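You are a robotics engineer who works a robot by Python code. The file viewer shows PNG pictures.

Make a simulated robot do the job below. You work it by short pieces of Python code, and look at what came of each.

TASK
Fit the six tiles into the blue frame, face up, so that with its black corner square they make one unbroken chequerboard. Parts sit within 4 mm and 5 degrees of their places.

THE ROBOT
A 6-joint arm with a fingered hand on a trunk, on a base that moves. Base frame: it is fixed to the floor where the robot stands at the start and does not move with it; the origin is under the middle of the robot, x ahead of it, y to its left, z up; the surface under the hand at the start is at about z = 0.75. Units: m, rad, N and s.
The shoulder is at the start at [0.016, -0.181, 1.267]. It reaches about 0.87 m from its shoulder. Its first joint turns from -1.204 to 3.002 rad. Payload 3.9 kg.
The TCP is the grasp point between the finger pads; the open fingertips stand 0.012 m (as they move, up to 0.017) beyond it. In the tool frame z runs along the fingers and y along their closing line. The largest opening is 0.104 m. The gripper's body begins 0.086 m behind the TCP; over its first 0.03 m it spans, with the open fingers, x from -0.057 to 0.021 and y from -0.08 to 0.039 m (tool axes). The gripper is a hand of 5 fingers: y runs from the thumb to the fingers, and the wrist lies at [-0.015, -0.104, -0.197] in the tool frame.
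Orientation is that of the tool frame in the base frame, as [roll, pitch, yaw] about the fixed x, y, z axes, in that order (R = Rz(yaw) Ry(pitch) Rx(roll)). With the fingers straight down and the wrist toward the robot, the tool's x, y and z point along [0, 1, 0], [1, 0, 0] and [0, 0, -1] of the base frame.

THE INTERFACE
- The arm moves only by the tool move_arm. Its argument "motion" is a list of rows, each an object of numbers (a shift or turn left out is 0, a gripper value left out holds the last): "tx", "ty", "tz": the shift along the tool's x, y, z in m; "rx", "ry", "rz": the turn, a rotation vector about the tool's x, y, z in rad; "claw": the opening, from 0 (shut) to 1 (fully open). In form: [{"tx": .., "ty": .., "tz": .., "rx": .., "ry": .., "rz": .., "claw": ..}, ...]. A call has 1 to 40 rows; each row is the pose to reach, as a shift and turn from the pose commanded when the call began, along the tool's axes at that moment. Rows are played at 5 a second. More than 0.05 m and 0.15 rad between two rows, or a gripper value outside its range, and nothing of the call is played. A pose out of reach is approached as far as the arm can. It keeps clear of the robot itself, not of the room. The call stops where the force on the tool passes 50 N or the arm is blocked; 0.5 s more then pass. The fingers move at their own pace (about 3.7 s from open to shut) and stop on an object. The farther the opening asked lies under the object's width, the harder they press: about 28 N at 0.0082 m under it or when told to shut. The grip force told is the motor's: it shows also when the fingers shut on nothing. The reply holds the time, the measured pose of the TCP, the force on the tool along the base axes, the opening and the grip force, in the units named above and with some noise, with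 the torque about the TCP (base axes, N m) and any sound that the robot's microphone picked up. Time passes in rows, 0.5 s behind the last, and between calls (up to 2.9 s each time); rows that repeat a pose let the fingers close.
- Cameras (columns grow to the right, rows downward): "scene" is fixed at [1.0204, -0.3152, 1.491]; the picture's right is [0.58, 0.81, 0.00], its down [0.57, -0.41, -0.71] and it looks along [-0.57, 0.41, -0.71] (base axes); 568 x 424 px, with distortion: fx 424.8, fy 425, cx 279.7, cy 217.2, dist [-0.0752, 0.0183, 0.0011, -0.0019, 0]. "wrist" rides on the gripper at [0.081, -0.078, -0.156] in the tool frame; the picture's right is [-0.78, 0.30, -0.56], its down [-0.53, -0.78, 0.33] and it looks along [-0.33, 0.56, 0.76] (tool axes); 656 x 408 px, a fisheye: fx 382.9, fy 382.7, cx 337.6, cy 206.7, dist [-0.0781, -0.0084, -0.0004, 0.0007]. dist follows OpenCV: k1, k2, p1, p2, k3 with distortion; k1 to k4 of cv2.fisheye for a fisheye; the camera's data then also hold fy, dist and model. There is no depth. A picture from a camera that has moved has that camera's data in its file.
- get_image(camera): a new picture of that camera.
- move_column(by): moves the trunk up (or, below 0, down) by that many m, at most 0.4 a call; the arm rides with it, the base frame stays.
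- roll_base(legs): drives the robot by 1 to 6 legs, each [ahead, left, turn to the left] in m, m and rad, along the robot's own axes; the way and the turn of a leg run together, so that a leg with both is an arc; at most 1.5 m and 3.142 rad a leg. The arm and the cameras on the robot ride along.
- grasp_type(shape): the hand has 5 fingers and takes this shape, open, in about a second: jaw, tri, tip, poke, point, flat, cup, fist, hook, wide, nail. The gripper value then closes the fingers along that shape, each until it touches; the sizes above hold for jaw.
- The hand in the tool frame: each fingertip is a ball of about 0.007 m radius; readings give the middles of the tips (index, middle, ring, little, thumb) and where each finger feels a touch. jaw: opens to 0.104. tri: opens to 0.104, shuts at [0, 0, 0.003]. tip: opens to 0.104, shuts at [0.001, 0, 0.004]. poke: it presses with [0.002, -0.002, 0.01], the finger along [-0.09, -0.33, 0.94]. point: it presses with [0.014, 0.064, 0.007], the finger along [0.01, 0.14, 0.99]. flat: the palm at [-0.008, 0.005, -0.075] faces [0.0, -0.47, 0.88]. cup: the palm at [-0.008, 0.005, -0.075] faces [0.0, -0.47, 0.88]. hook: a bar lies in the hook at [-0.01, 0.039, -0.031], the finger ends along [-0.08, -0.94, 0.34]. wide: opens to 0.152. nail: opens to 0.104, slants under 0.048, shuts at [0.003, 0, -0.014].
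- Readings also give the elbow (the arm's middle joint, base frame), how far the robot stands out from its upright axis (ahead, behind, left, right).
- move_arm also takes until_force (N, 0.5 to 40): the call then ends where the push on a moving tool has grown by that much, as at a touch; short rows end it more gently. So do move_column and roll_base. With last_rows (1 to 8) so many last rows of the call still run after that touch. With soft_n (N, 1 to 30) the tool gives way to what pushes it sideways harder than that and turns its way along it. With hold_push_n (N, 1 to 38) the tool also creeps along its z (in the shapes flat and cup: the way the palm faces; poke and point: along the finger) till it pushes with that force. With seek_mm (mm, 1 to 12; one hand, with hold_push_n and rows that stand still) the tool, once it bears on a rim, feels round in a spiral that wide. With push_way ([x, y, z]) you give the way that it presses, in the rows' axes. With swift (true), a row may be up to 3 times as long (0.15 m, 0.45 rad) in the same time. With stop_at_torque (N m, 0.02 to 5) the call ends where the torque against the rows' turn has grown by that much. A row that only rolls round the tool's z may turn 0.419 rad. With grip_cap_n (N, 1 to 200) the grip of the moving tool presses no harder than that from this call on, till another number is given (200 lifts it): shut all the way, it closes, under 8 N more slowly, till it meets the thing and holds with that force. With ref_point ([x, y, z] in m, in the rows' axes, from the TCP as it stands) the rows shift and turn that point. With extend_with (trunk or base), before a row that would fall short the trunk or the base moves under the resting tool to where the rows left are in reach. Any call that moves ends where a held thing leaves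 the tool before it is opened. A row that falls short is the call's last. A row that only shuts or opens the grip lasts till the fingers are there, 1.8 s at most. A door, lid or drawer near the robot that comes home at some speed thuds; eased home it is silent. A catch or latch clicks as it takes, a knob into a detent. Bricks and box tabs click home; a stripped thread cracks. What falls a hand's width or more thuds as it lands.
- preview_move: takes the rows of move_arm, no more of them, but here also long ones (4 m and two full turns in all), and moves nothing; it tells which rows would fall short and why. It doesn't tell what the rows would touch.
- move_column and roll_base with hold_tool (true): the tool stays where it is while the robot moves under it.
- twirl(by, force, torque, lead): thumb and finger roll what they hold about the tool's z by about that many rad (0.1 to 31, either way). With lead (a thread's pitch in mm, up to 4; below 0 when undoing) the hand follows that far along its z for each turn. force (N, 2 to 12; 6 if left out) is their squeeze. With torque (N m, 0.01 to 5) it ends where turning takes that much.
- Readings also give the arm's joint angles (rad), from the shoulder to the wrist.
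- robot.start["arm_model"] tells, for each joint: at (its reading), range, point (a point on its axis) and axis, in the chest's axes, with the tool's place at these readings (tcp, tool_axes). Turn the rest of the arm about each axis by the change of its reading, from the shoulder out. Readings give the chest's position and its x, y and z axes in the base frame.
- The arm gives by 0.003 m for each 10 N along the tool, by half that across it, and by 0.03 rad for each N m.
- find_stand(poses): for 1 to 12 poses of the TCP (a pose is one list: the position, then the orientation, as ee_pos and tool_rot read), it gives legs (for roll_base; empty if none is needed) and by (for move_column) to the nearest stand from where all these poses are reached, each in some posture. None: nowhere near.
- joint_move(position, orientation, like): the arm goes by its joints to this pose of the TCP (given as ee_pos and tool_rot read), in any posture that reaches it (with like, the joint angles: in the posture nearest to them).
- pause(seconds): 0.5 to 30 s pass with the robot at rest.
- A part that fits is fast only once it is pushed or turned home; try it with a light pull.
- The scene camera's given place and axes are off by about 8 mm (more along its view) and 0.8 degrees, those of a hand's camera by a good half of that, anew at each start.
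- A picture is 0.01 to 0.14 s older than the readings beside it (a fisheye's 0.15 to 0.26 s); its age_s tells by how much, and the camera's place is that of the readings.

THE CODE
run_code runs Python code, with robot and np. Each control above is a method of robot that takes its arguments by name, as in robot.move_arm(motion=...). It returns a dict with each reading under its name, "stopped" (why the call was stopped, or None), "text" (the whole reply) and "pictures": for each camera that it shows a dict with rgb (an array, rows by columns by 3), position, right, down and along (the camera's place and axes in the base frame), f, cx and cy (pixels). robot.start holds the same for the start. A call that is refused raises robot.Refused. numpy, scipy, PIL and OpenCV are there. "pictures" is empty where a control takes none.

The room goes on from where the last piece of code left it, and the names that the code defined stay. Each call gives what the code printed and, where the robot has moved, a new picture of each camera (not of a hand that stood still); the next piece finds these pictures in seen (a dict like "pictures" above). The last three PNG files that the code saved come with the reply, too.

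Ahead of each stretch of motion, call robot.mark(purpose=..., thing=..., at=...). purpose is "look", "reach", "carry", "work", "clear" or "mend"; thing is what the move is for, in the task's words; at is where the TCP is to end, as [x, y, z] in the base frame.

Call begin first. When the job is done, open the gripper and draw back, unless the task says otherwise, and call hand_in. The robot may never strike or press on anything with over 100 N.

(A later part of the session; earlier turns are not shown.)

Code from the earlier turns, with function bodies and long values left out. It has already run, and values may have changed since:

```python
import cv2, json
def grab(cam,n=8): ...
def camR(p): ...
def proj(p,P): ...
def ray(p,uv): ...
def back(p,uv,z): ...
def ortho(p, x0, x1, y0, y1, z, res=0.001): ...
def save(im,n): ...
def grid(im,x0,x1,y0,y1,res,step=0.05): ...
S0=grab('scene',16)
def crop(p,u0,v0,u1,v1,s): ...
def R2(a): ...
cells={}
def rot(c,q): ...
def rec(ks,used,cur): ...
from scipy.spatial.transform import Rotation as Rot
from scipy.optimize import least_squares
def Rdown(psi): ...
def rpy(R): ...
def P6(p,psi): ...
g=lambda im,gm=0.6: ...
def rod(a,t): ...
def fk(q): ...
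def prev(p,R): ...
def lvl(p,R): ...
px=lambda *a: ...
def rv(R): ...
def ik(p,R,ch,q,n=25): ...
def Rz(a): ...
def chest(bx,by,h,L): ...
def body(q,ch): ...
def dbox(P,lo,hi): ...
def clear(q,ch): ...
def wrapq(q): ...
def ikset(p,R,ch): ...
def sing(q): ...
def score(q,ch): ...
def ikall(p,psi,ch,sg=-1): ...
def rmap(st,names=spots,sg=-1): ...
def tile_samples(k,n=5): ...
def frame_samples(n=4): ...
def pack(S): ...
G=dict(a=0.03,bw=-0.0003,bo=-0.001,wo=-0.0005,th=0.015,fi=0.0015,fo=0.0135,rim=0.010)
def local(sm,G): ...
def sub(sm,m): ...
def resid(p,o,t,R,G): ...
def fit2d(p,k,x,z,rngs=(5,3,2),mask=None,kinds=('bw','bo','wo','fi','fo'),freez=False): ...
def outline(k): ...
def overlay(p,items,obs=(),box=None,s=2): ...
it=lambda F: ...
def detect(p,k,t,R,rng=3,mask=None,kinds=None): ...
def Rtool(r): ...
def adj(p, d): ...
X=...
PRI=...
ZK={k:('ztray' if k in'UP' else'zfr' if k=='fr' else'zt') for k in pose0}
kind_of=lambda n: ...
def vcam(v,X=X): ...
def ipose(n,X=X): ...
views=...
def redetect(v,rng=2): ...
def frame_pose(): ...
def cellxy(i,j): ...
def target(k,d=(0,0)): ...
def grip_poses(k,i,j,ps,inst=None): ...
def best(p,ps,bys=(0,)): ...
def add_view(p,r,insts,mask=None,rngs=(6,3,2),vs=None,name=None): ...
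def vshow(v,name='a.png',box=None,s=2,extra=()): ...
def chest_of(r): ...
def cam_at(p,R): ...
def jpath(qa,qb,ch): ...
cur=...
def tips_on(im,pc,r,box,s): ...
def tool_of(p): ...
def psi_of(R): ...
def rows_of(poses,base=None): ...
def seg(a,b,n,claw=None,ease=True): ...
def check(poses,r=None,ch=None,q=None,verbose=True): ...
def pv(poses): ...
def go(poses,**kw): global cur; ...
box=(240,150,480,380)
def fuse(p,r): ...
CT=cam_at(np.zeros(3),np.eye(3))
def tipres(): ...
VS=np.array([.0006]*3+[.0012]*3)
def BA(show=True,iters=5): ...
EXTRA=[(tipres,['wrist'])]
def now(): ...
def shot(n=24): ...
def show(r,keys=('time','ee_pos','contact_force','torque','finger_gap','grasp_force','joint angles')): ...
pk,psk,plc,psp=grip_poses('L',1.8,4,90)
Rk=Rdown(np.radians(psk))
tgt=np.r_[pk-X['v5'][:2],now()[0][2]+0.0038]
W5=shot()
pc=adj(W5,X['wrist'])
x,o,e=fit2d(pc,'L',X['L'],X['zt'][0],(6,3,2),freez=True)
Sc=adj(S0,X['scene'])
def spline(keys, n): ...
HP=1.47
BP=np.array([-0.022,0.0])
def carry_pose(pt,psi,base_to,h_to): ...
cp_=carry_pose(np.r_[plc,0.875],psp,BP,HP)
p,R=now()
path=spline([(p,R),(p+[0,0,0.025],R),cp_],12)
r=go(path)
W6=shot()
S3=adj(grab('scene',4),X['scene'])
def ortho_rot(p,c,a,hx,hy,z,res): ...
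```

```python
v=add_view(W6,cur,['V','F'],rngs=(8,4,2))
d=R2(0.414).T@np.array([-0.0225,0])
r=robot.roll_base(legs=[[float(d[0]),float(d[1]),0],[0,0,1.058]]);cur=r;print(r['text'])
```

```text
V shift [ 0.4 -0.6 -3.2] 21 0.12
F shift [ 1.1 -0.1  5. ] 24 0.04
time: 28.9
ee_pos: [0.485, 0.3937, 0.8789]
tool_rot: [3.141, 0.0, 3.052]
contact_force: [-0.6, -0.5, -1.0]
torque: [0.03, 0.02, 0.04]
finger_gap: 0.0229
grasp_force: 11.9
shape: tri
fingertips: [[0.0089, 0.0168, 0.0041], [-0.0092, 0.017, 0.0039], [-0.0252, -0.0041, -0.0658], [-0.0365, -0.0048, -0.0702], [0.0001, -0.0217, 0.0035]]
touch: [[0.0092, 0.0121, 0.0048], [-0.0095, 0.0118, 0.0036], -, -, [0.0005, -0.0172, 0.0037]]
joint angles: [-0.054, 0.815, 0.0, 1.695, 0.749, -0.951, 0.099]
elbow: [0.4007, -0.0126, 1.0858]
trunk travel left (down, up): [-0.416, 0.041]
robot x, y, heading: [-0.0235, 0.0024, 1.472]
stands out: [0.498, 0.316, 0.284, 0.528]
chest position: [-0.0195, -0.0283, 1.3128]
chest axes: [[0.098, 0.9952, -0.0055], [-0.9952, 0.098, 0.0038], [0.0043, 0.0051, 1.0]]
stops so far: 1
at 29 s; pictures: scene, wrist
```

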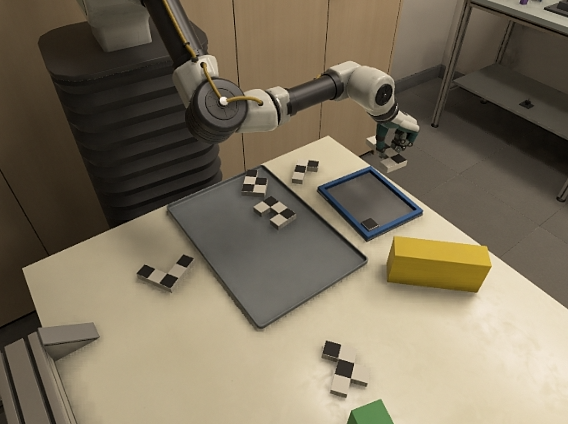

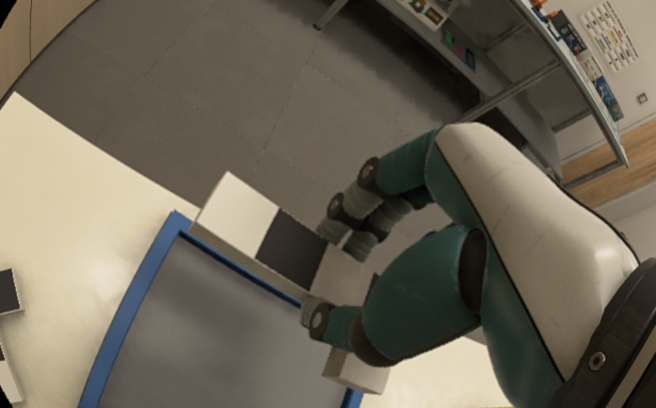

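```python
def adj(p,d):
    R=camR(p);q=dict(p);q['position']=p['position']+R.T@d[:3];R2_=Rot.from_rotvec(d[3:6]).as_matrix().T@R
    q['right'],q['down'],q['along']=R2_
    if len(d)>6: q['f']=p['f']*(1+d[6]);q['fy']=p['fy']*(1+d[6]);q['cx']=p['cx']+d[7]*1000;q['cy']=p['cy']+d[8]*1000
    return q
for c in('scene','wrist'):
    if len(X[c])==6: X[c]=np.r_[X[c],0,0,0];PRI[c]=(np.zeros(9),np.r_[PRI[c][1],0.006,0.0015,0.0015])
def BA(show=True,iters=4):
    names=list(X);ix={};c=0
    for n in names: ix[n]=np.arange(c,c+len(X[n]));c+=len(X[n])
    GN=list(G)
    for itn in range(iters):
        Hh=np.eye(c)*1.0;b=np.zeros(c);stats=[]
        for n,(m,s) in PRI.items(): Hh[ix[n],ix[n]]+=1/s**2;b[ix[n]]+=(X[n]-m)/s**2
        for fn,ns in EXTRA:
            r0=np.atleast_1d(fn());J=[];cols=[]
            for n in ns:
                for j in range(len(X[n])): X[n][j]+=1e-6;J.append(np.atleast_1d(fn())-r0);X[n][j]-=1e-6;cols.append(ix[n][j])
            J=np.array(J).T/1e-6;Hh[np.ix_(cols,cols)]+=J.T@J;b[cols]+=J.T@r0
        for v in views:
            cams=[v['cam']]+([v['id']] if v.get('id') in X else[]);p0=vcam(v);pert=[]
            for n in cams:
                for j in range(len(X[n])):
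                    X[n][j]+=1e-6;pert.append((ix[n][j],vcam(v)));X[n][j]-=1e-6
            st={}
            for k,o in v['obs'].items():
                if len(o['uv'])<3: continue
                g0={n:X[n][0] for n in GN};r0=resid(p0,o,*ipose(k),g0);cols=[];J=[]
                for i,pp in pert: cols.append(i);J.append(resid(pp,o,*ipose(k),g0)-r0)
                for n in [k,ZK[k]]+GN:
                    for j in range(len(X[n])):
                        X[n][j]+=1e-6;cols.append(ix[n][j]);J.append(resid(p0,o,*ipose(k),{m:X[m][0] for m in GN})-r0);X[n][j]-=1e-6
                J=np.array(J).T/1e-6;w=1/(1+(r0/0.5)**2)/0.6**2*np.where(o['kind']=='bot',0.1,1)
                Hh[np.ix_(cols,cols)]+=J.T@(J*w[:,None]);b[cols]+=J.T@(w*r0);st[k]=(len(r0),round(float(np.median(np.abs(r0))),2))
            stats.append(st)
        d=-np.linalg.solve(Hh,b)
        for n in names:X[n]+=d[ix[n]]
    for n in GN:G[n]=X[n][0]
    sd=np.sqrt(np.diag(np.linalg.inv(Hh)))
    if show:
        for n in (names if show is True else show): print(n,(X[n]*1000).round(2),'+-',(sd[ix[n]]*1000).round(1))
        for v,s in list(zip(views,stats))[-1:]:print(v.get('id'),s)
def handmask(p,r):
    m=np.zeros(p['rgb'].shape[:2],np.uint8);ct=adj(CT,X['wrist']);T=np.array(r['fingertips']);u=proj(ct,T)
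    I=lambda a:(int(a[0]),int(a[1]))
    im=p['rgb'];teal=((im[...,1]-im[...,0]>7)&(im[...,2]-im[...,1]<4)).astype(np.uint8);teal[:115]=0;teal[:,:295]=0
    m|=cv2.dilate(cv2.morphologyEx(teal,cv2.MORPH_OPEN,np.ones((5,5))),np.ones((11,11)))
    cv2.fillPoly(m,[np.array([(425,120),(490,118),(660,255),(660,410),(505,410),(475,330),(415,225)])],1)
    for i,kn in((0,(385,162)),(1,(405,180))):
        mid=proj(ct,T[i]+[0,0.002,-0.017]);cv2.line(m,I(u[i]),I(mid),1,36);cv2.line(m,I(mid),kn,1,44)
    mid=proj(ct,T[4]+[0,-0.002,-0.016]);cv2.line(m,I(u[4]),I(mid),1,46)
    return m
def tilemask(pc,k,t,R,shape=(408,656),grow=7):
    m=np.zeros(shape,np.uint8)
    for(i,j) in cells[k]:
        P=np.array([[(i+a)*G['a'],(j+b)*G['a'],z] for a in(-.5,0,.5) for b in(-.5,0,.5) for z in(0,-G['th'])])@R.T+t
        cv2.fillConvexPoly(m,cv2.convexHull(np.clip(proj(pc,P),-3000,3000).round().astype(np.int32)),1)
    return cv2.dilate(m,np.ones((grow,grow)))
SM={k:pack(tile_samples(k,7)) for k in cells};SM['fr']=pack(frame_samples(5))
def fit_hand(pics,k,t,R,rngs=(4,2.5,2),tilt_sd=0.02,z_sd=0.002):
    # pose of the held tile in the tool frame
    x=np.zeros(6)
    for rg in rngs:
        O=[]
        for p,r in pics:
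            c=adj(dict(CT,rgb=p['rgb']),X['wrist']);O.append((c,detect(c,k,t+x[:3],Rot.from_rotvec(x[3:]).as_matrix()@R,rg,handmask(p,r))))
        pose=lambda x:(t+x[:3],Rot.from_rotvec(x[3:]).as_matrix()@R)
        f=least_squares(lambda x:np.r_[np.concatenate([resid(c,o,*pose(x),G)*np.where(o['kind']=='bot',0.3,1) for c,o in O]),x[3:5]/tilt_sd*0.3,x[2]/z_sd*0.3],x,loss='cauchy',f_scale=0.5,x_scale=[1e-3]*3+[.02]*3);x=f.x
    t,R=pose(x);cen=t+R@np.r_[np.mean(list(cells[k]),0)*G['a'],0]
    print(k,'in hand: centre',(cen*1000).round(2),'yaw %.2f'%np.degrees(np.arctan2(R[1,0],R[0,0])),'normal mrad',(R[:2,2]*1000).round(1),'n',len(f.fun),'res %.2f'%np.median(np.abs(f.fun)))
    return t,R,O
W7=shot();r7=cur
p5,R5=tool_of(W5);tH=R5.T@(np.r_[x[:2],x[3]]-p5);RH=R5.T@Rz(x[2])
for w in(W5,W6,W7): fit_hand([(w,cur)],'L',tH,RH)
tH,RH,O=fit_hand([(W6,cur),(W7,cur)],'L',tH,RH)
m=handmask(W7,cur)|tilemask(O[0][0],'L',tH,RH)
v=add_view(W7,cur,['fr','J'],m,rngs=(8,4,2));BA(False);redetect(v);BA()
im=overlay(vcam(v),[(kind_of(n),*ipose(n)) for n in v['obs']],list(v['obs'].values())+[O[1][1]],(0,150,450,408),3.2);save(im,'a.png')
```

```text
L in hand: centre [-0.07 -7.59 -0.55] yaw 1.45 normal mrad [12.1  2.4] n 31 res 0.10
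L in hand: centre [ 0.19 -7.81 -0.92] yaw 1.17 normal mrad [ 3.3 -2.9] n 43 res 0.05
L in hand: centre [-0.03 -7.6  -0.27] yaw 1.11 normal mrad [3.5 3.5] n 54 res 0.12
L in hand: centre [-0.03 -7.55 -0.4 ] yaw 1.24 normal mrad [11.3 -1.4] n 93 res 0.10
fr shift [-1.3  1.8 -2.4] 27 0.06
J not found
scene [ 1.27  2.14 19.01  6.28  0.57  0.7   1.18  0.17 -0.38] +- [1.5 1.5 3.7 3.2 2.7 1.1 4.  1.1 1.3]
wrist [-0.38  2.85  8.53 -1.21  4.94 -6.71 -1.19 -0.08 -0.85] +- [0.5 0.5 0.9 2.2 2.5 1.3 1.9 0.9 0.8]
zt [765.8] +- [0.6]
ztray [769.55] +- [0.7]
zfr [765.48] +- [0.8]
zin [766.] +- [1000.]
a [29.92] +- [0.1]
bw [-0.15] +- [0.]
bo [-1.26] +- [0.1]
wo [-0.3] +- [0.1]
th [15.6] +- [0.4]
fi [0.86] +- [0.2]
fo [12.31] +- [0.2]
rim [9.61] +- [0.3]
V [ 444.18 -184.31 2076.84] +- [0.7 0.5 3.5]
L [ 696.21 -269.89 2179.15] +- [0.7 0.5 1.9]
F [ 800.29  -16.37 2204.72] +- [0.8 0.6 4.3]
U [399.91 128.8  133.04] +- [0.6 0.5 3.4]
P [ 272.4   126.5  2407.31] +- [0.7 0.6 5.6]
J [ 287.44  288.29 -850.53] +- [0.8 0.7 7.7]
fr [501.56 334.12 -93.93] +- [0.7 0.7 1.8]
v0 [-0.32 -0.02  0.16  0.77 -0.34 -0.73] +- [0.4 0.4 0.5 1.  1.  0.8]
v2 [-0.22  0.04  0.13 -0.08 -0.28 -0.19] +- [0.4 0.4 0.5 1.  1.1 1. ]
v3 [ 1.35 -0.33 -0.02 -1.11 -0.33  0.94] +- [0.3 0.3 0.4 1.  1.1 0.9]
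v4 [-0.25  0.26  0.22  0.19  0.1  -0.58] +- [0.4 0.3 0.4 1.2 1.2 1.1]
v5 [-0.53 -0.29 -0.13 -0.07 -0.16  0.29] +- [0.4 0.3 0.4 1.2 1.2 1.1]
v6 [-0.19  0.41 -0.39 -0.06  0.26  0.04] +- [0.4 0.3 0.4 1.1 1.1 0.9]
v7 [ 0.17 -0.1  -0.2  -0.03 -0.04  0.42] +- [0.6 0.6 0.5 1.2 1.2 1.1]
v7 {'fr': (47, 0.06)}
at 29 s; pictures: a.png
```

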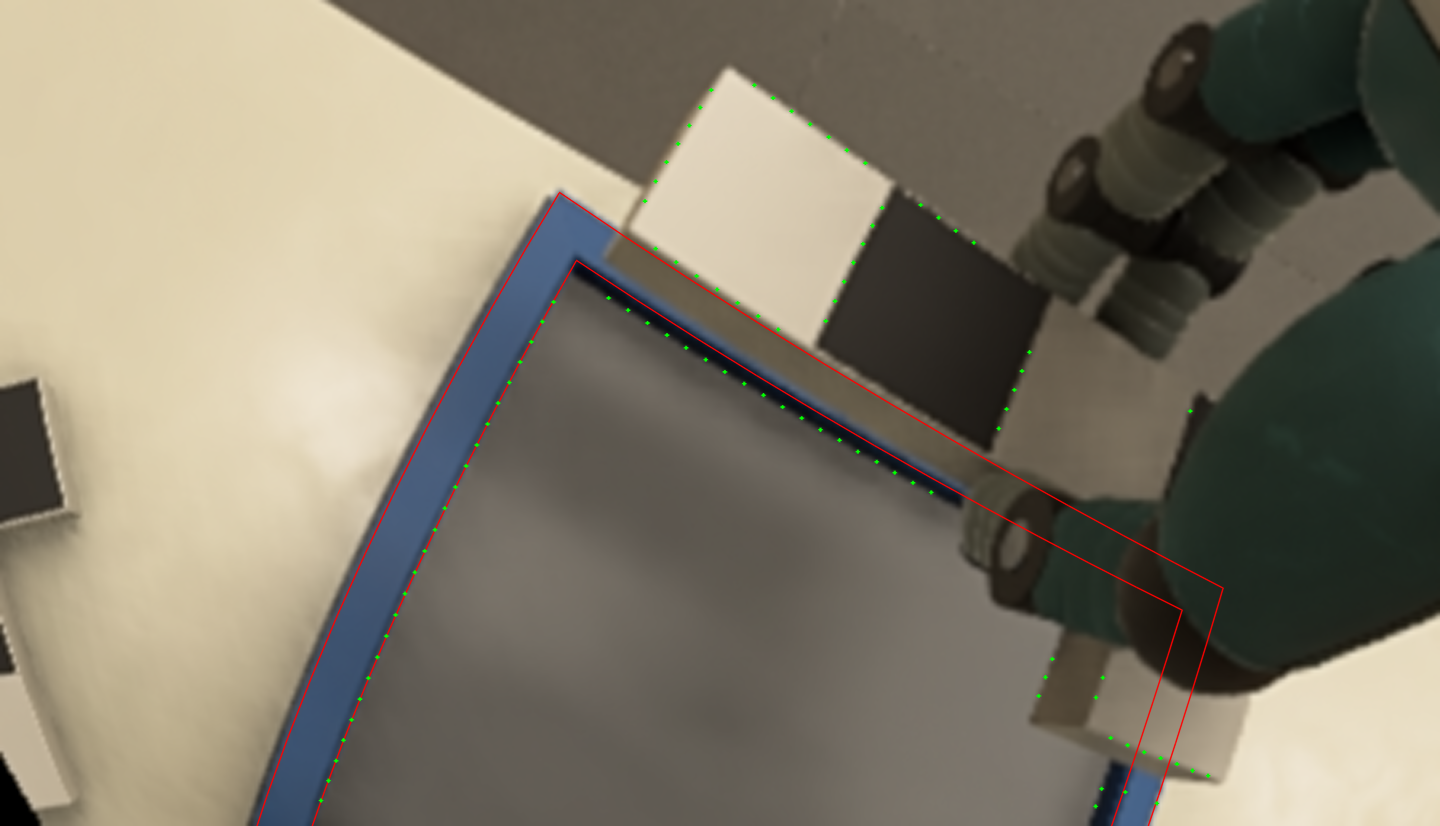

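```python
def tool_for(T,ztop,tH,RH,level=True):
    # tool pose that puts the held tile at the plane pose T with its top at ztop
    R=Rz(T[2])@RH.T
    if not level: R=Rdown(np.radians(psi_of(R)))
    c=np.r_[np.mean(list(cells[HELD]),0)*G['a'],0]
    return np.r_[T[:2],ztop]+Rz(T[2])@c-R@(tH+RH@c),R
def offs(k,x):
    # offset of a tile's centre from its nominal place, in frame axes (mm, deg)
    T=target(k);c=np.mean(list(cells[k]),0)*G['a']
    d=R2(X['fr'][2]).T@(x[:2]+R2(x[2])@c-T[:2]-R2(T[2])@c)
    return np.r_[d*1000,np.degrees((x[2]-T[2]+np.pi)%(2*np.pi)-np.pi)].round(2)
def vtool(v):
    p,R=tool_of(v['p']);d=X[v['id']];Rr=Rot.from_rotvec(d[3:]).as_matrix();return v['tcp']+Rr@(p-v['tcp'])+d[:3],Rr@R
def measure(insts,box=(60,60,520,408),s=3,rngs=(6,3,2),hr=(4,2.5,2)):
    global tH,RH,TP,TR
    w=shot();tH,RH,O=fit_hand([(w,cur)],HELD,tH,RH,hr,tilt_sd=0.01,z_sd=0.001)
    m=handmask(w,cur)|tilemask(O[0][0],HELD,tH,RH,grow=5)
    v=add_view2(w,insts,m,rngs)
    TP,TR=vtool(v);t=TP+TR@tH;R=TR@RH;c=np.r_[np.mean(list(cells[HELD]),0)*G['a'],0]
    print('tool',TP.round(4),'| held offset',offs(HELD,np.r_[t[:2],np.arctan2(R[1,0],R[0,0])]),'top z %.4f'%(t+R@c)[2],'tilt mrad',(R[:2,2]*1000).round(1))
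    save(overlay(vcam(v),[(kind_of(n),*ipose(n)) for n in v['obs']]+[(HELD,t,R,(0,255,255))],list(v['obs'].values())+[O[0][1]],box,s),'a.png')
def corner_pose(): return np.r_[cellxy(5,0),X['zfr'][0]-G['rim']+G['th']],Rz(X['fr'][2])
def add_view2(w,insts,m,rngs=(6,3,2)):
    vid='v%d'%len(views)
    v=dict(p=w,cam='wrist',id=vid,tcp=np.array(cur['ee_pos']),obs={},mask=m,masks={},r={k:x for k,x in cur.items() if k!='pictures'});X[vid]=np.zeros(6);PRI[vid]=(np.zeros(6),VS)
    pc=vcam(v);mf=m|tilemask(pc,'#',*corner_pose(),grow=5)
    for n in PLACED.values(): mf=mf|tilemask(pc,n[0],*ipose(n),grow=5)
    for n in insts:
        mm=mf if n.startswith('fr') else m;v['masks'][n]=mm
        x,o,e=fit2d(pc,kind_of(n),X[n],X[ZK[n]][0],rngs,mm,kinds=('bw','bo','wo','fi','fo','ff'))
        if x is None: print(n,'not found');continue
        print(n,'shift',((x[:3]-X[n])*1000).round(1),len(o['uv']),round(e,2))
        v['obs'][n]=detect(pc,kind_of(n),np.r_[x[:2],x[3]],Rz(x[2]),2.5,mm)
    views.append(v);BA(False,2);redetect(v);BA(['fr',vid],3)
    for k,n in PLACED.items():print('  placed',k,offs(k,X[n]))
    return v
def rel(goal):
    # goal in the adjusted frame -> goal in the frame of the present readings
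    p,R=now();return p+(goal[0]-TP),goal[1]@TR.T@R
PLACED={};HELD='L';TP,TR=vtool(views[-1])
goal=rel(tool_for(target('L',(0.002,-0.0035)),0.7865,tH,RH,False))
path=seg(now(),goal,10);check(path);go(path);measure(['fr'])
```

```text
model ok/table/self/limit/sing/-step [ 1.     0.125  0.111  0.841  0.1   -0.04 ] end q [ 0.04  0.63  0.    1.4   0.73 -0.82 -0.17]
stopped: None | time 31.3 | ee_pos [0.4882, 0.3944, 0.7854] | contact_force [0.0, -0.3, -0.2] | torque [0.01, -0.01, -0.04] | finger_gap 0.0229 | grasp_force 12.2 | joint angles [0.035, 0.63, 0.0, 1.405, 0.737, -0.826, -0.169]
   touch [[0.009, 0.0121, 0.0043], [-0.009, 0.0125, 0.0038], None, None, [-0.0002, -0.0169, 0.0028]]
   joints allow a turn about the tool's z of [2.443, -1.047]
  tool [0.4875 0.3947 0.7857] psi 85.85 err mm [-0.4  1.1 -0.6] mrad [2.  4.5 0.3]
L in hand: centre [-0.13 -7.68  0.03] yaw 1.10 normal mrad [ 0.9 -1.5] n 53 res 0.14
fr shift [ -1.4   0.8 -17.2] 60 0.49
fr [501.2  334.56 -94.38] +- [0.6 0.6 1.6]
v8 [ 0.39 -0.69 -0.22 -0.15 -0.28  0.43] +- [0.4 0.4 0.4 1.2 1.2 1.1]
v8 {'fr': (53, 0.08)}
tool [0.4879 0.394  0.7855] | held offset [ 2.35 -3.61  0.18] top z 0.7854 tilt mrad [ 3.3 -3.3]
at 31 s; pictures: scene, wrist, a.png
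```

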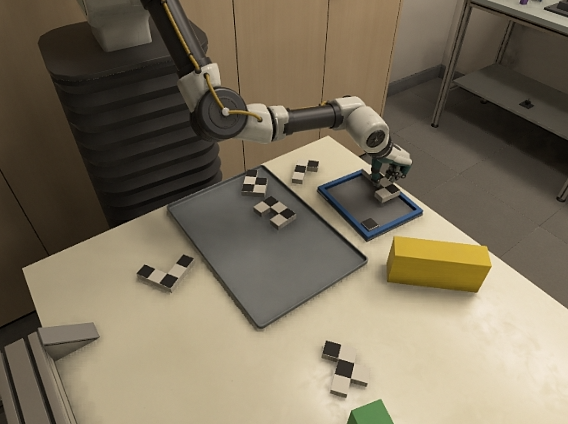

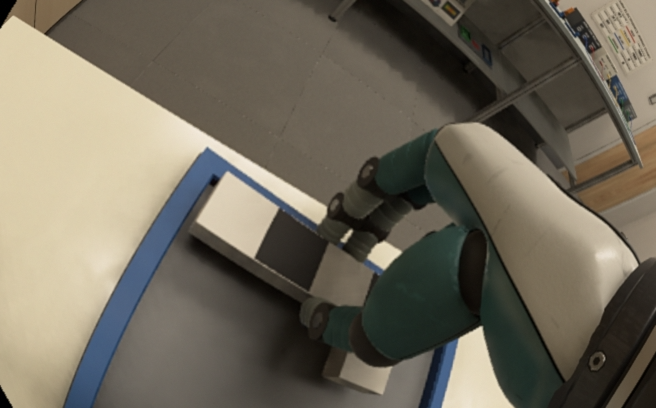

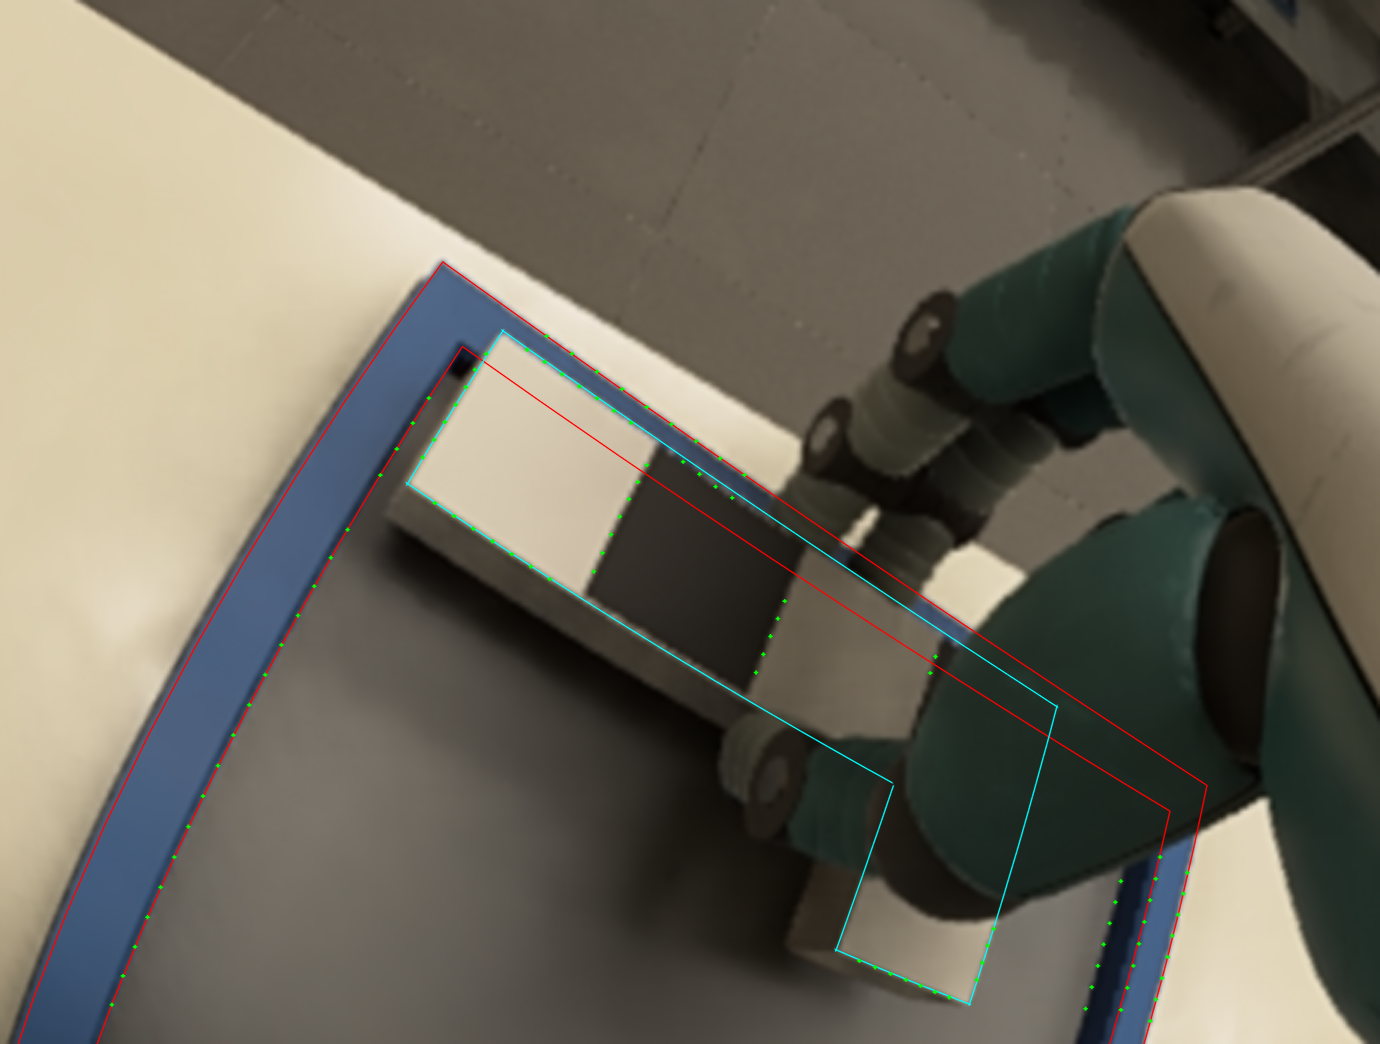

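```python
goal=rel(tool_for(target('L',(0.0,-0.0018)),0.7772,tH,RH,True))
path=seg(now(),goal,7,0.0);r=go(path,until_force=3,grip_cap_n=4);print(r['fingertips']);measure(['fr'],hr=(6,3,2))
```

```text
stopped: None | time 33.1 | ee_pos [0.4856, 0.3959, 0.7779] | contact_force [0.7, -0.1, -0.4] | torque [0.0, -0.02, 0.0] | finger_gap 0.0235 | grasp_force 3.9 | joint angles [0.047, 0.607, 0.0, 1.382, 0.716, -0.82, -0.183]
   touch [[0.0087, 0.0129, 0.0057], [-0.0091, 0.0119, 0.0036], None, None, [-0.0001, -0.017, 0.003]]
   joints allow a turn about the tool's z of [2.443, -1.047]
  tool [0.485  0.396  0.7779] psi 85.93 err mm [-0.3 -0.7  0.5] mrad [-1.5 -3.4  4.7]
[[0.0088, 0.0177, 0.0042], [-0.0092, 0.017, 0.0039], [-0.0248, -0.005, -0.0624], [-0.037, -0.0059, -0.0689], [0.0005, -0.0232, 0.003]]
L in hand: centre [ 0.28 -8.08  0.11] yaw 1.55 normal mrad [-16.8 -16.3] n 56 res 0.18
fr shift [-1.4  0.8  4.3] 51 0.14
fr [500.88 334.76 -93.79] +- [0.6 0.6 1.5]
v9 [ 0.86 -0.51  0.28 -0.09 -0.4  -0.12] +- [0.4 0.4 0.4 1.2 1.2 1.1]
v9 {'fr': (50, 0.11)}
tool [0.4859 0.3955 0.7782] | held offset [ 0.21 -2.9  -0.25] top z 0.7781 tilt mrad [ 13.  -14.5]
at 33 s; pictures: scene, wrist, a.png
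```

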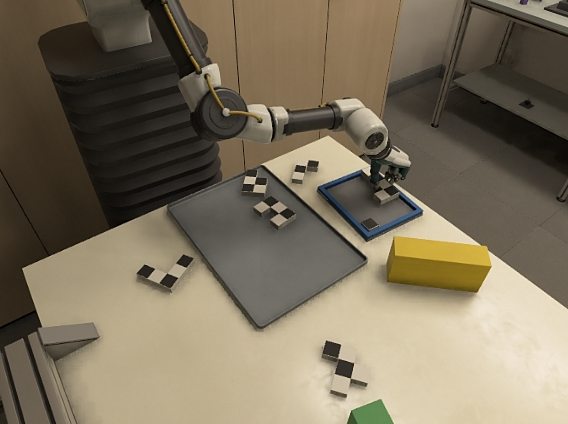

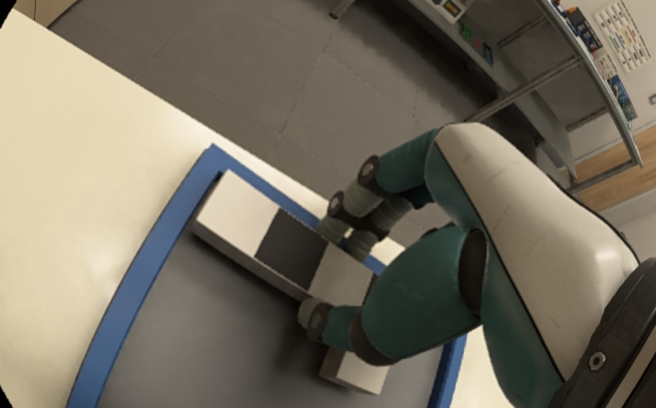

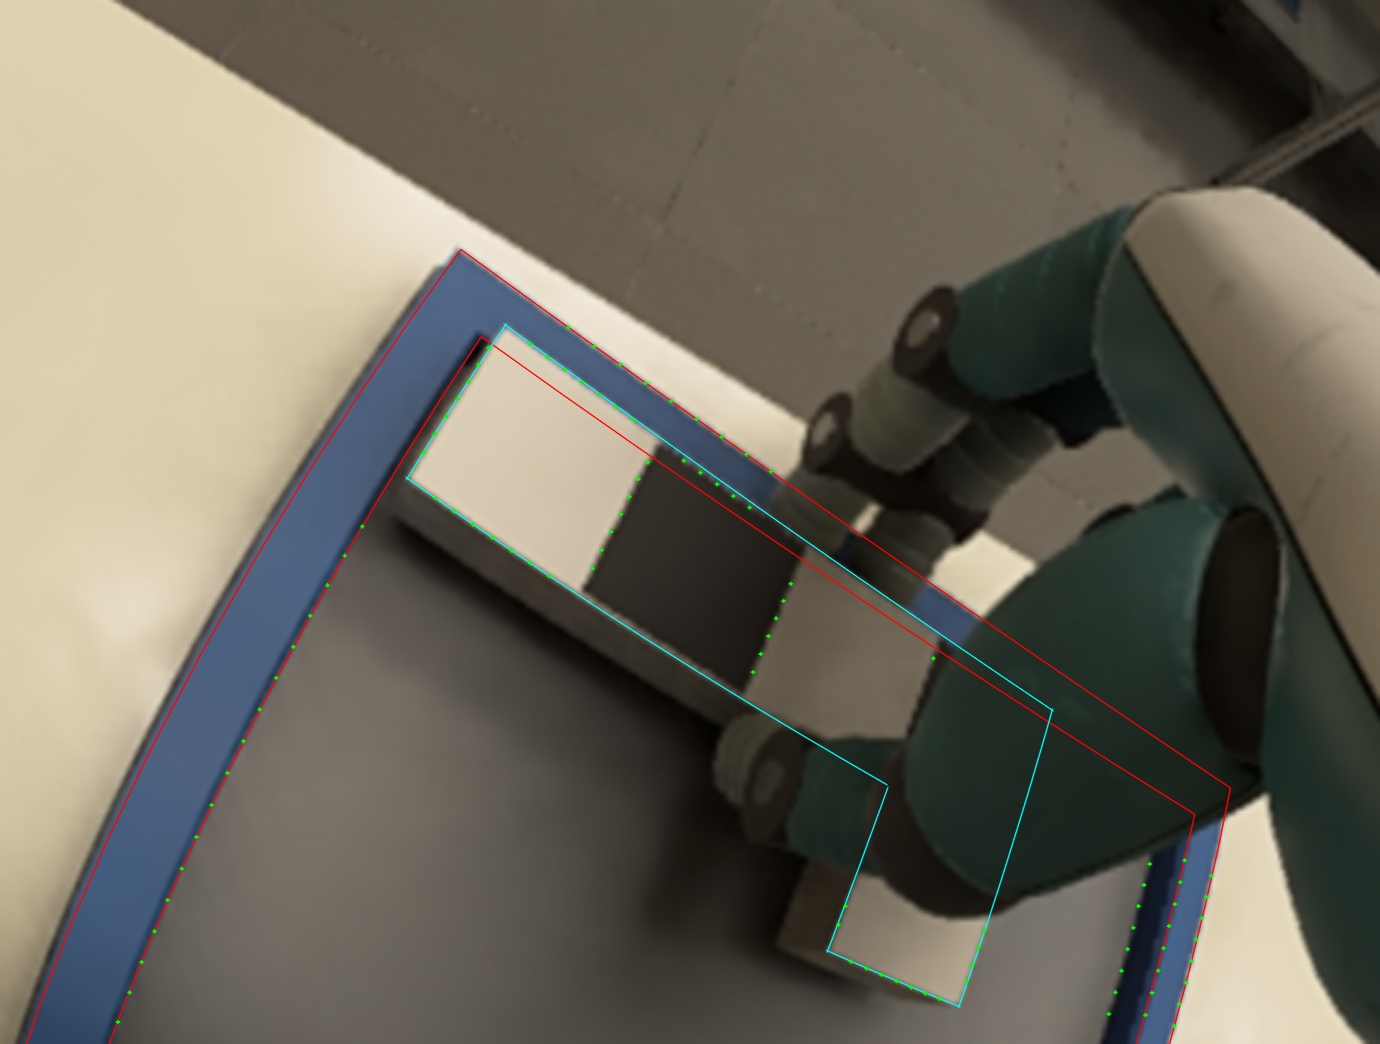

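```python
def nudge(dij,dz=0,dyaw=0,n=3,claw=None,**kw):
    p,R=now();goal=(p+np.r_[R2(X['fr'][2])@np.array(dij)/1000,dz/1000],Rz(np.radians(dyaw))@R)
    return go(seg((p,R),goal,n,claw),**kw)
nudge((-0.9,3.4),-0.8,0.2,4,until_force=2.5);measure(['fr'])
```

```text
stopped: stopped in row 4: the force on the tool changed by as much as was asked; the commanded pose now lies on the row's line, as far along as the tool got | time 34.3 | ee_pos [0.4846, 0.3971, 0.7777] | contact_force [0.6, -0.8, -0.1] | torque [0.02, -0.03, -0.01] | finger_gap 0.0233 | grasp_force 4.0 | joint angles [0.052, 0.604, 0.0, 1.377, 0.714, -0.822, -0.185]
   touch [[0.009, 0.0126, 0.0051], [-0.0084, 0.0122, 0.0044], None, None, [-0.0002, -0.0179, 0.0032]]
   joints allow a turn about the tool's z of [2.443, -1.047]
   stopped in row 4 the force on the tool changed by as much as was asked; the commanded pose now lies on the row's line, as far along as the tool got
  tool [0.4848 0.3977 0.7774] psi 85.96 err mm [ 0.4 -1.8  0.3] mrad [-0.6  0.4 -3. ]
L in hand: centre [ 0.18 -8.56  0.2 ] yaw 1.43 normal mrad [-21.9 -26. ] n 56 res 0.15
fr shift [-0.3  0.8  2.5] 46 0.07
fr [500.84 334.88 -93.58] +- [0.6 0.6 1.5]
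v10 [ 0.21 -0.47  0.03 -0.05 -0.25 -0.25] +- [0.3 0.3 0.3 1.2 1.2 1.1]
v10 {'fr': (46, 0.11)}
tool [0.485  0.3972 0.7775] | held offset [-0.6  -1.9  -0.13] top z 0.7773 tilt mrad [ 18. -24.]
at 34 s; pictures: scene, wrist, a.png
```

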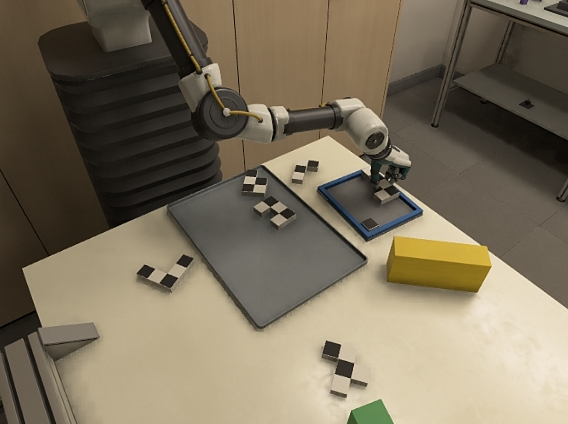

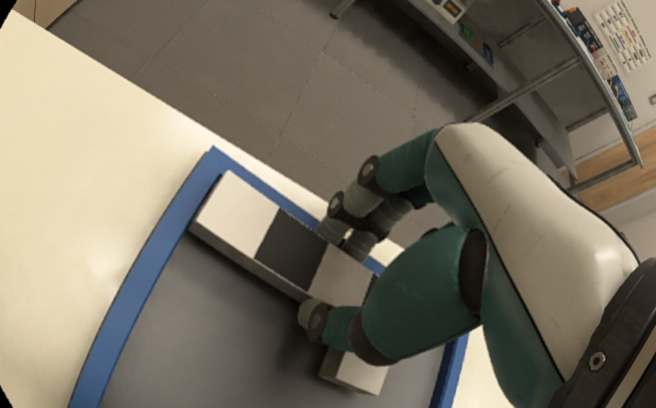

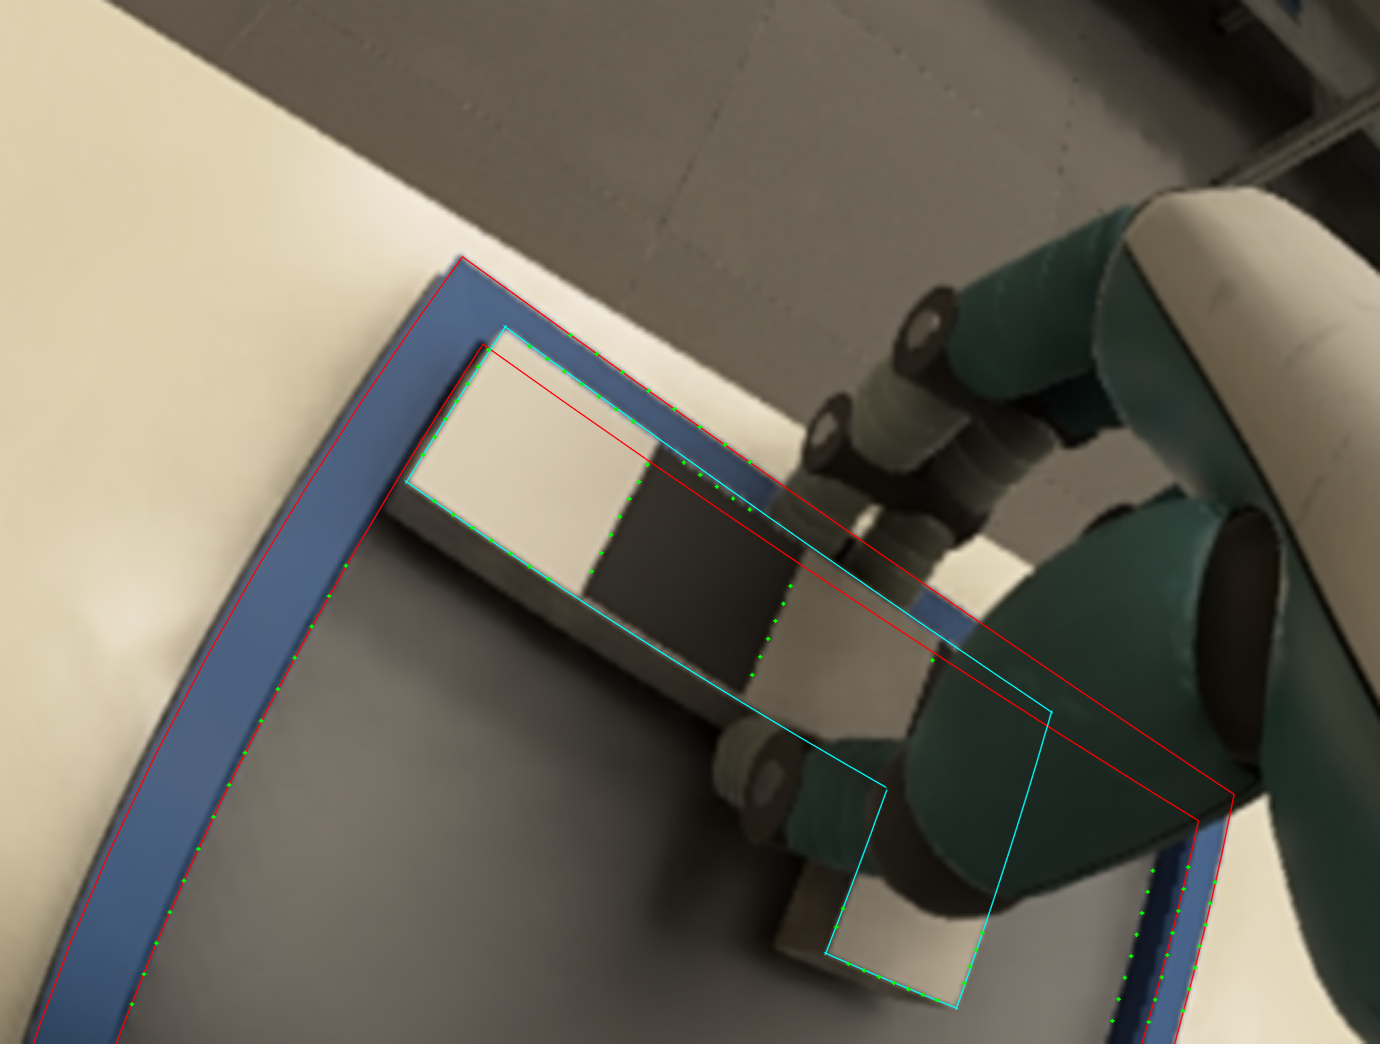

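```python
r=nudge((0,2.2),1.1,0.1,4,until_force=3);print(r['fingertips']);measure(['fr'])
```

```text
stopped: None | time 35.6 | ee_pos [0.4865, 0.3994, 0.7788] | contact_force [-0.2, -0.7, -0.8] | torque [0.0, -0.03, 0.01] | finger_gap 0.0232 | grasp_force 4.5 | joint angles [0.063, 0.6, 0.0, 1.368, 0.712, -0.826, -0.192]
   touch [[0.0089, 0.0114, 0.0046], [-0.0093, 0.0119, 0.0035], None, None, [-0.0005, -0.0174, 0.0035]]
   joints allow a turn about the tool's z of [2.443, -1.047]
  tool [0.4861 0.4002 0.7784] psi 85.97 err mm [ 1.   0.3 -0.1] mrad [-0.6 -1.7 -1.5]
[[0.0083, 0.0171, 0.0041], [-0.0092, 0.017, 0.0039], [-0.0248, -0.005, -0.0624], [-0.037, -0.0059, -0.0689], [-0.0002, -0.0229, 0.0039]]
L in hand: centre [ 0.22 -8.58  0.2 ] yaw 1.46 normal mrad [-20.2 -26.3] n 56 res 0.14
fr shift [ 0.8  1.2 -5.9] 46 0.36
fr [500.92 335.04 -93.73] +- [0.6 0.6 1.4]
v11 [-0.48 -0.81 -0.67 -0.05 -0.01 -0.25] +- [0.3 0.3 0.3 1.2 1.1 1.1]
v11 {'fr': (46, 0.08)}
tool [0.4856 0.3994 0.7778] | held offset [-0.34  0.08 -0.14] top z 0.7776 tilt mrad [ 14.8 -23.6]
at 36 s; pictures: scene, wrist, a.png
```

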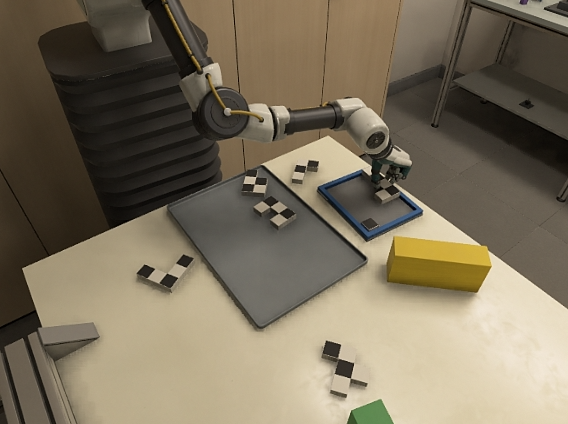

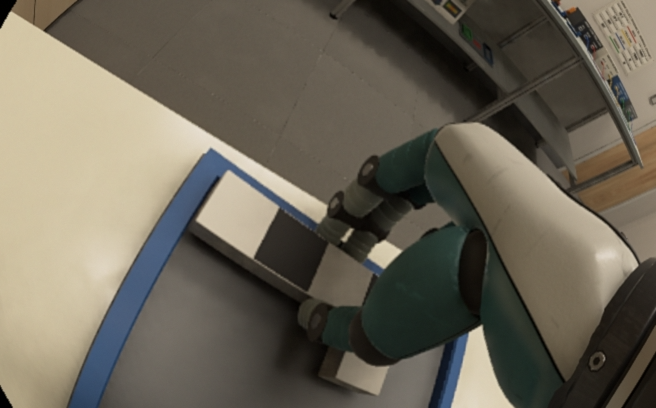

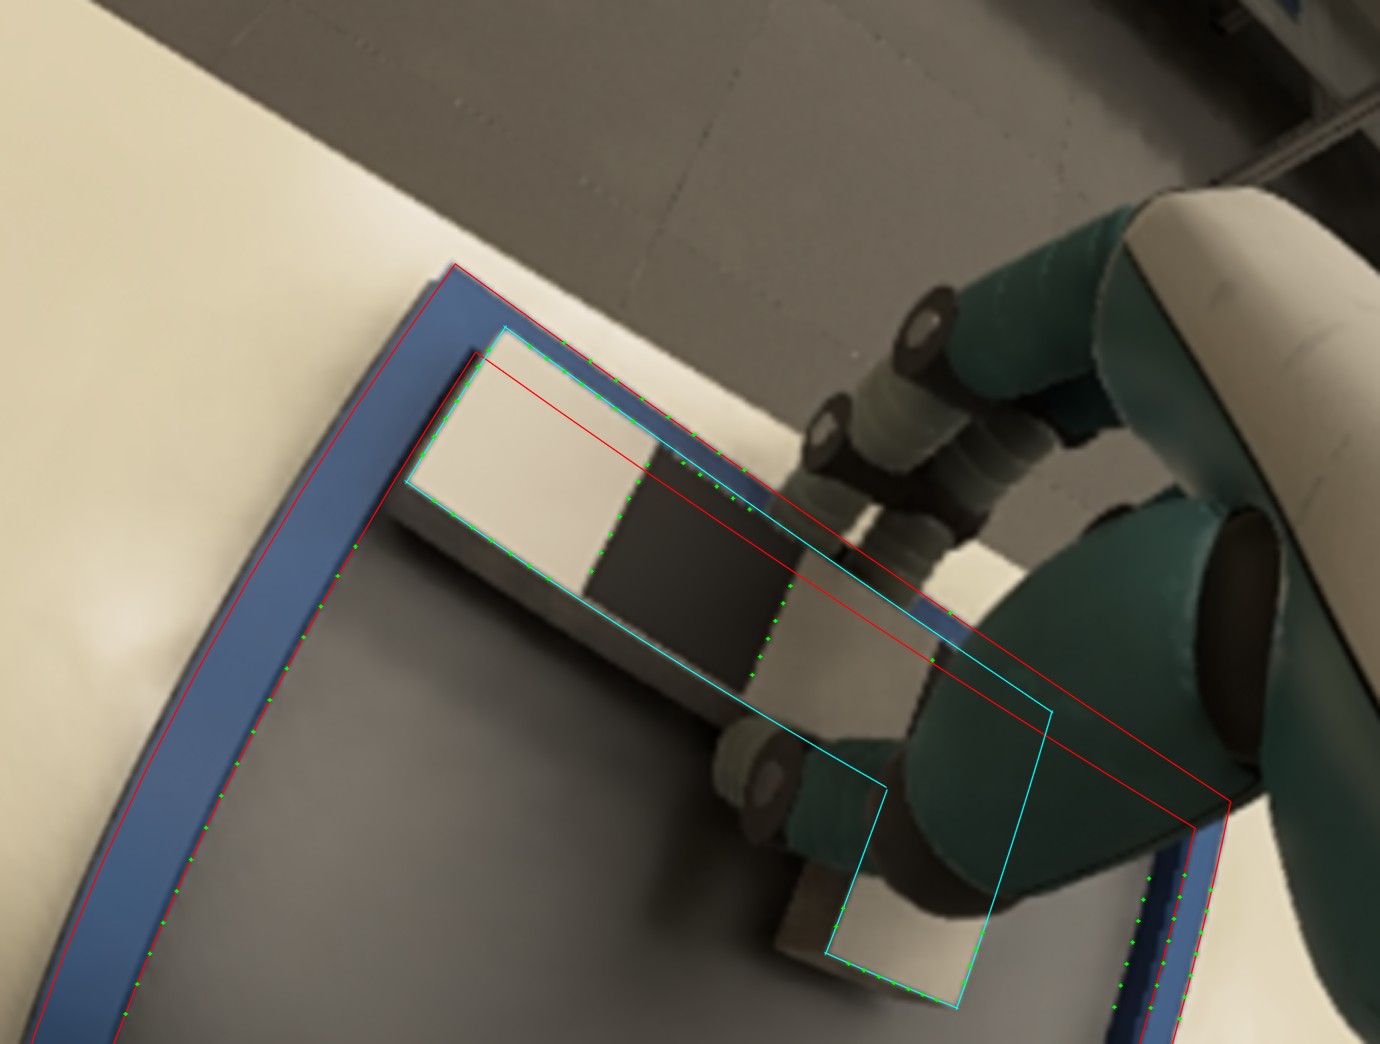

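```python
def release(claw,n=3):
    global cur
    cur=robot.move_arm(motion=[{'claw':claw}]*n);show(cur);print(cur['fingertips'])
def look(insts=None,box=(60,60,520,408),s=3,rngs=(7,3,2)):
    global TP,TR
    w=shot();v=add_view2(w,insts or ['fr']+list(PLACED.values()),handmask(w,cur),rngs);TP,TR=vtool(v);vshow(v,'a.png',box,s);return v
def placed(k,d=(0,0)):
    n=k+'%d'%len(views);X[n]=target(k,d);ZK[n]='zin';PLACED[k]=n
X['zin'][0]=0.7718;EXTRA.append((lambda:(X['zin'][0]-(X['zfr'][0]-X['rim'][0]+X['th'][0]))/0.0002,['zin','zfr','rim','th']))
robot.mark(purpose='clear',thing='long L tile',at=[0.486,0.399,0.82])
release(0.36,2);placed('L');look();print(X['zin'])
```

```text
stopped: None | time 37.1 | ee_pos [0.4861, 0.3992, 0.779] | contact_force [-0.3, -0.3, -0.6] | torque [0.01, 0.02, 0.01] | finger_gap 0.0362 | grasp_force 0.0 | joint angles [0.061, 0.602, 0.0, 1.372, 0.712, -0.826, -0.188]
   mean force [0.0, -0.14, -0.13]
   joints allow a turn about the tool's z of [2.443, -1.047]
[[0.009, 0.0249, 0.0036], [-0.0091, 0.0264, 0.0038], [-0.0256, -0.0072, -0.0561], [-0.0373, -0.0084, -0.0618], [-0.0003, -0.0275, 0.003]]
fr shift [ 0.4  0.4 -2.7] 47 0.21
L12 shift [-0.9  1.2  8.2] 63 0.21
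fr [500.69 334.8  -93.78] +- [0.5 0.5 1.4]
v12 [-0.24 -0.24 -0.43  0.18 -0.02 -0.28] +- [0.3 0.3 0.3 1.2 1.1 1.1]
v12 {'fr': (47, 0.06), 'L12': (71, 0.16)}
  placed L [-1.19  0.42  0.46]
[0.77196812]
at 37 s; pictures: scene, wrist, a.png
```

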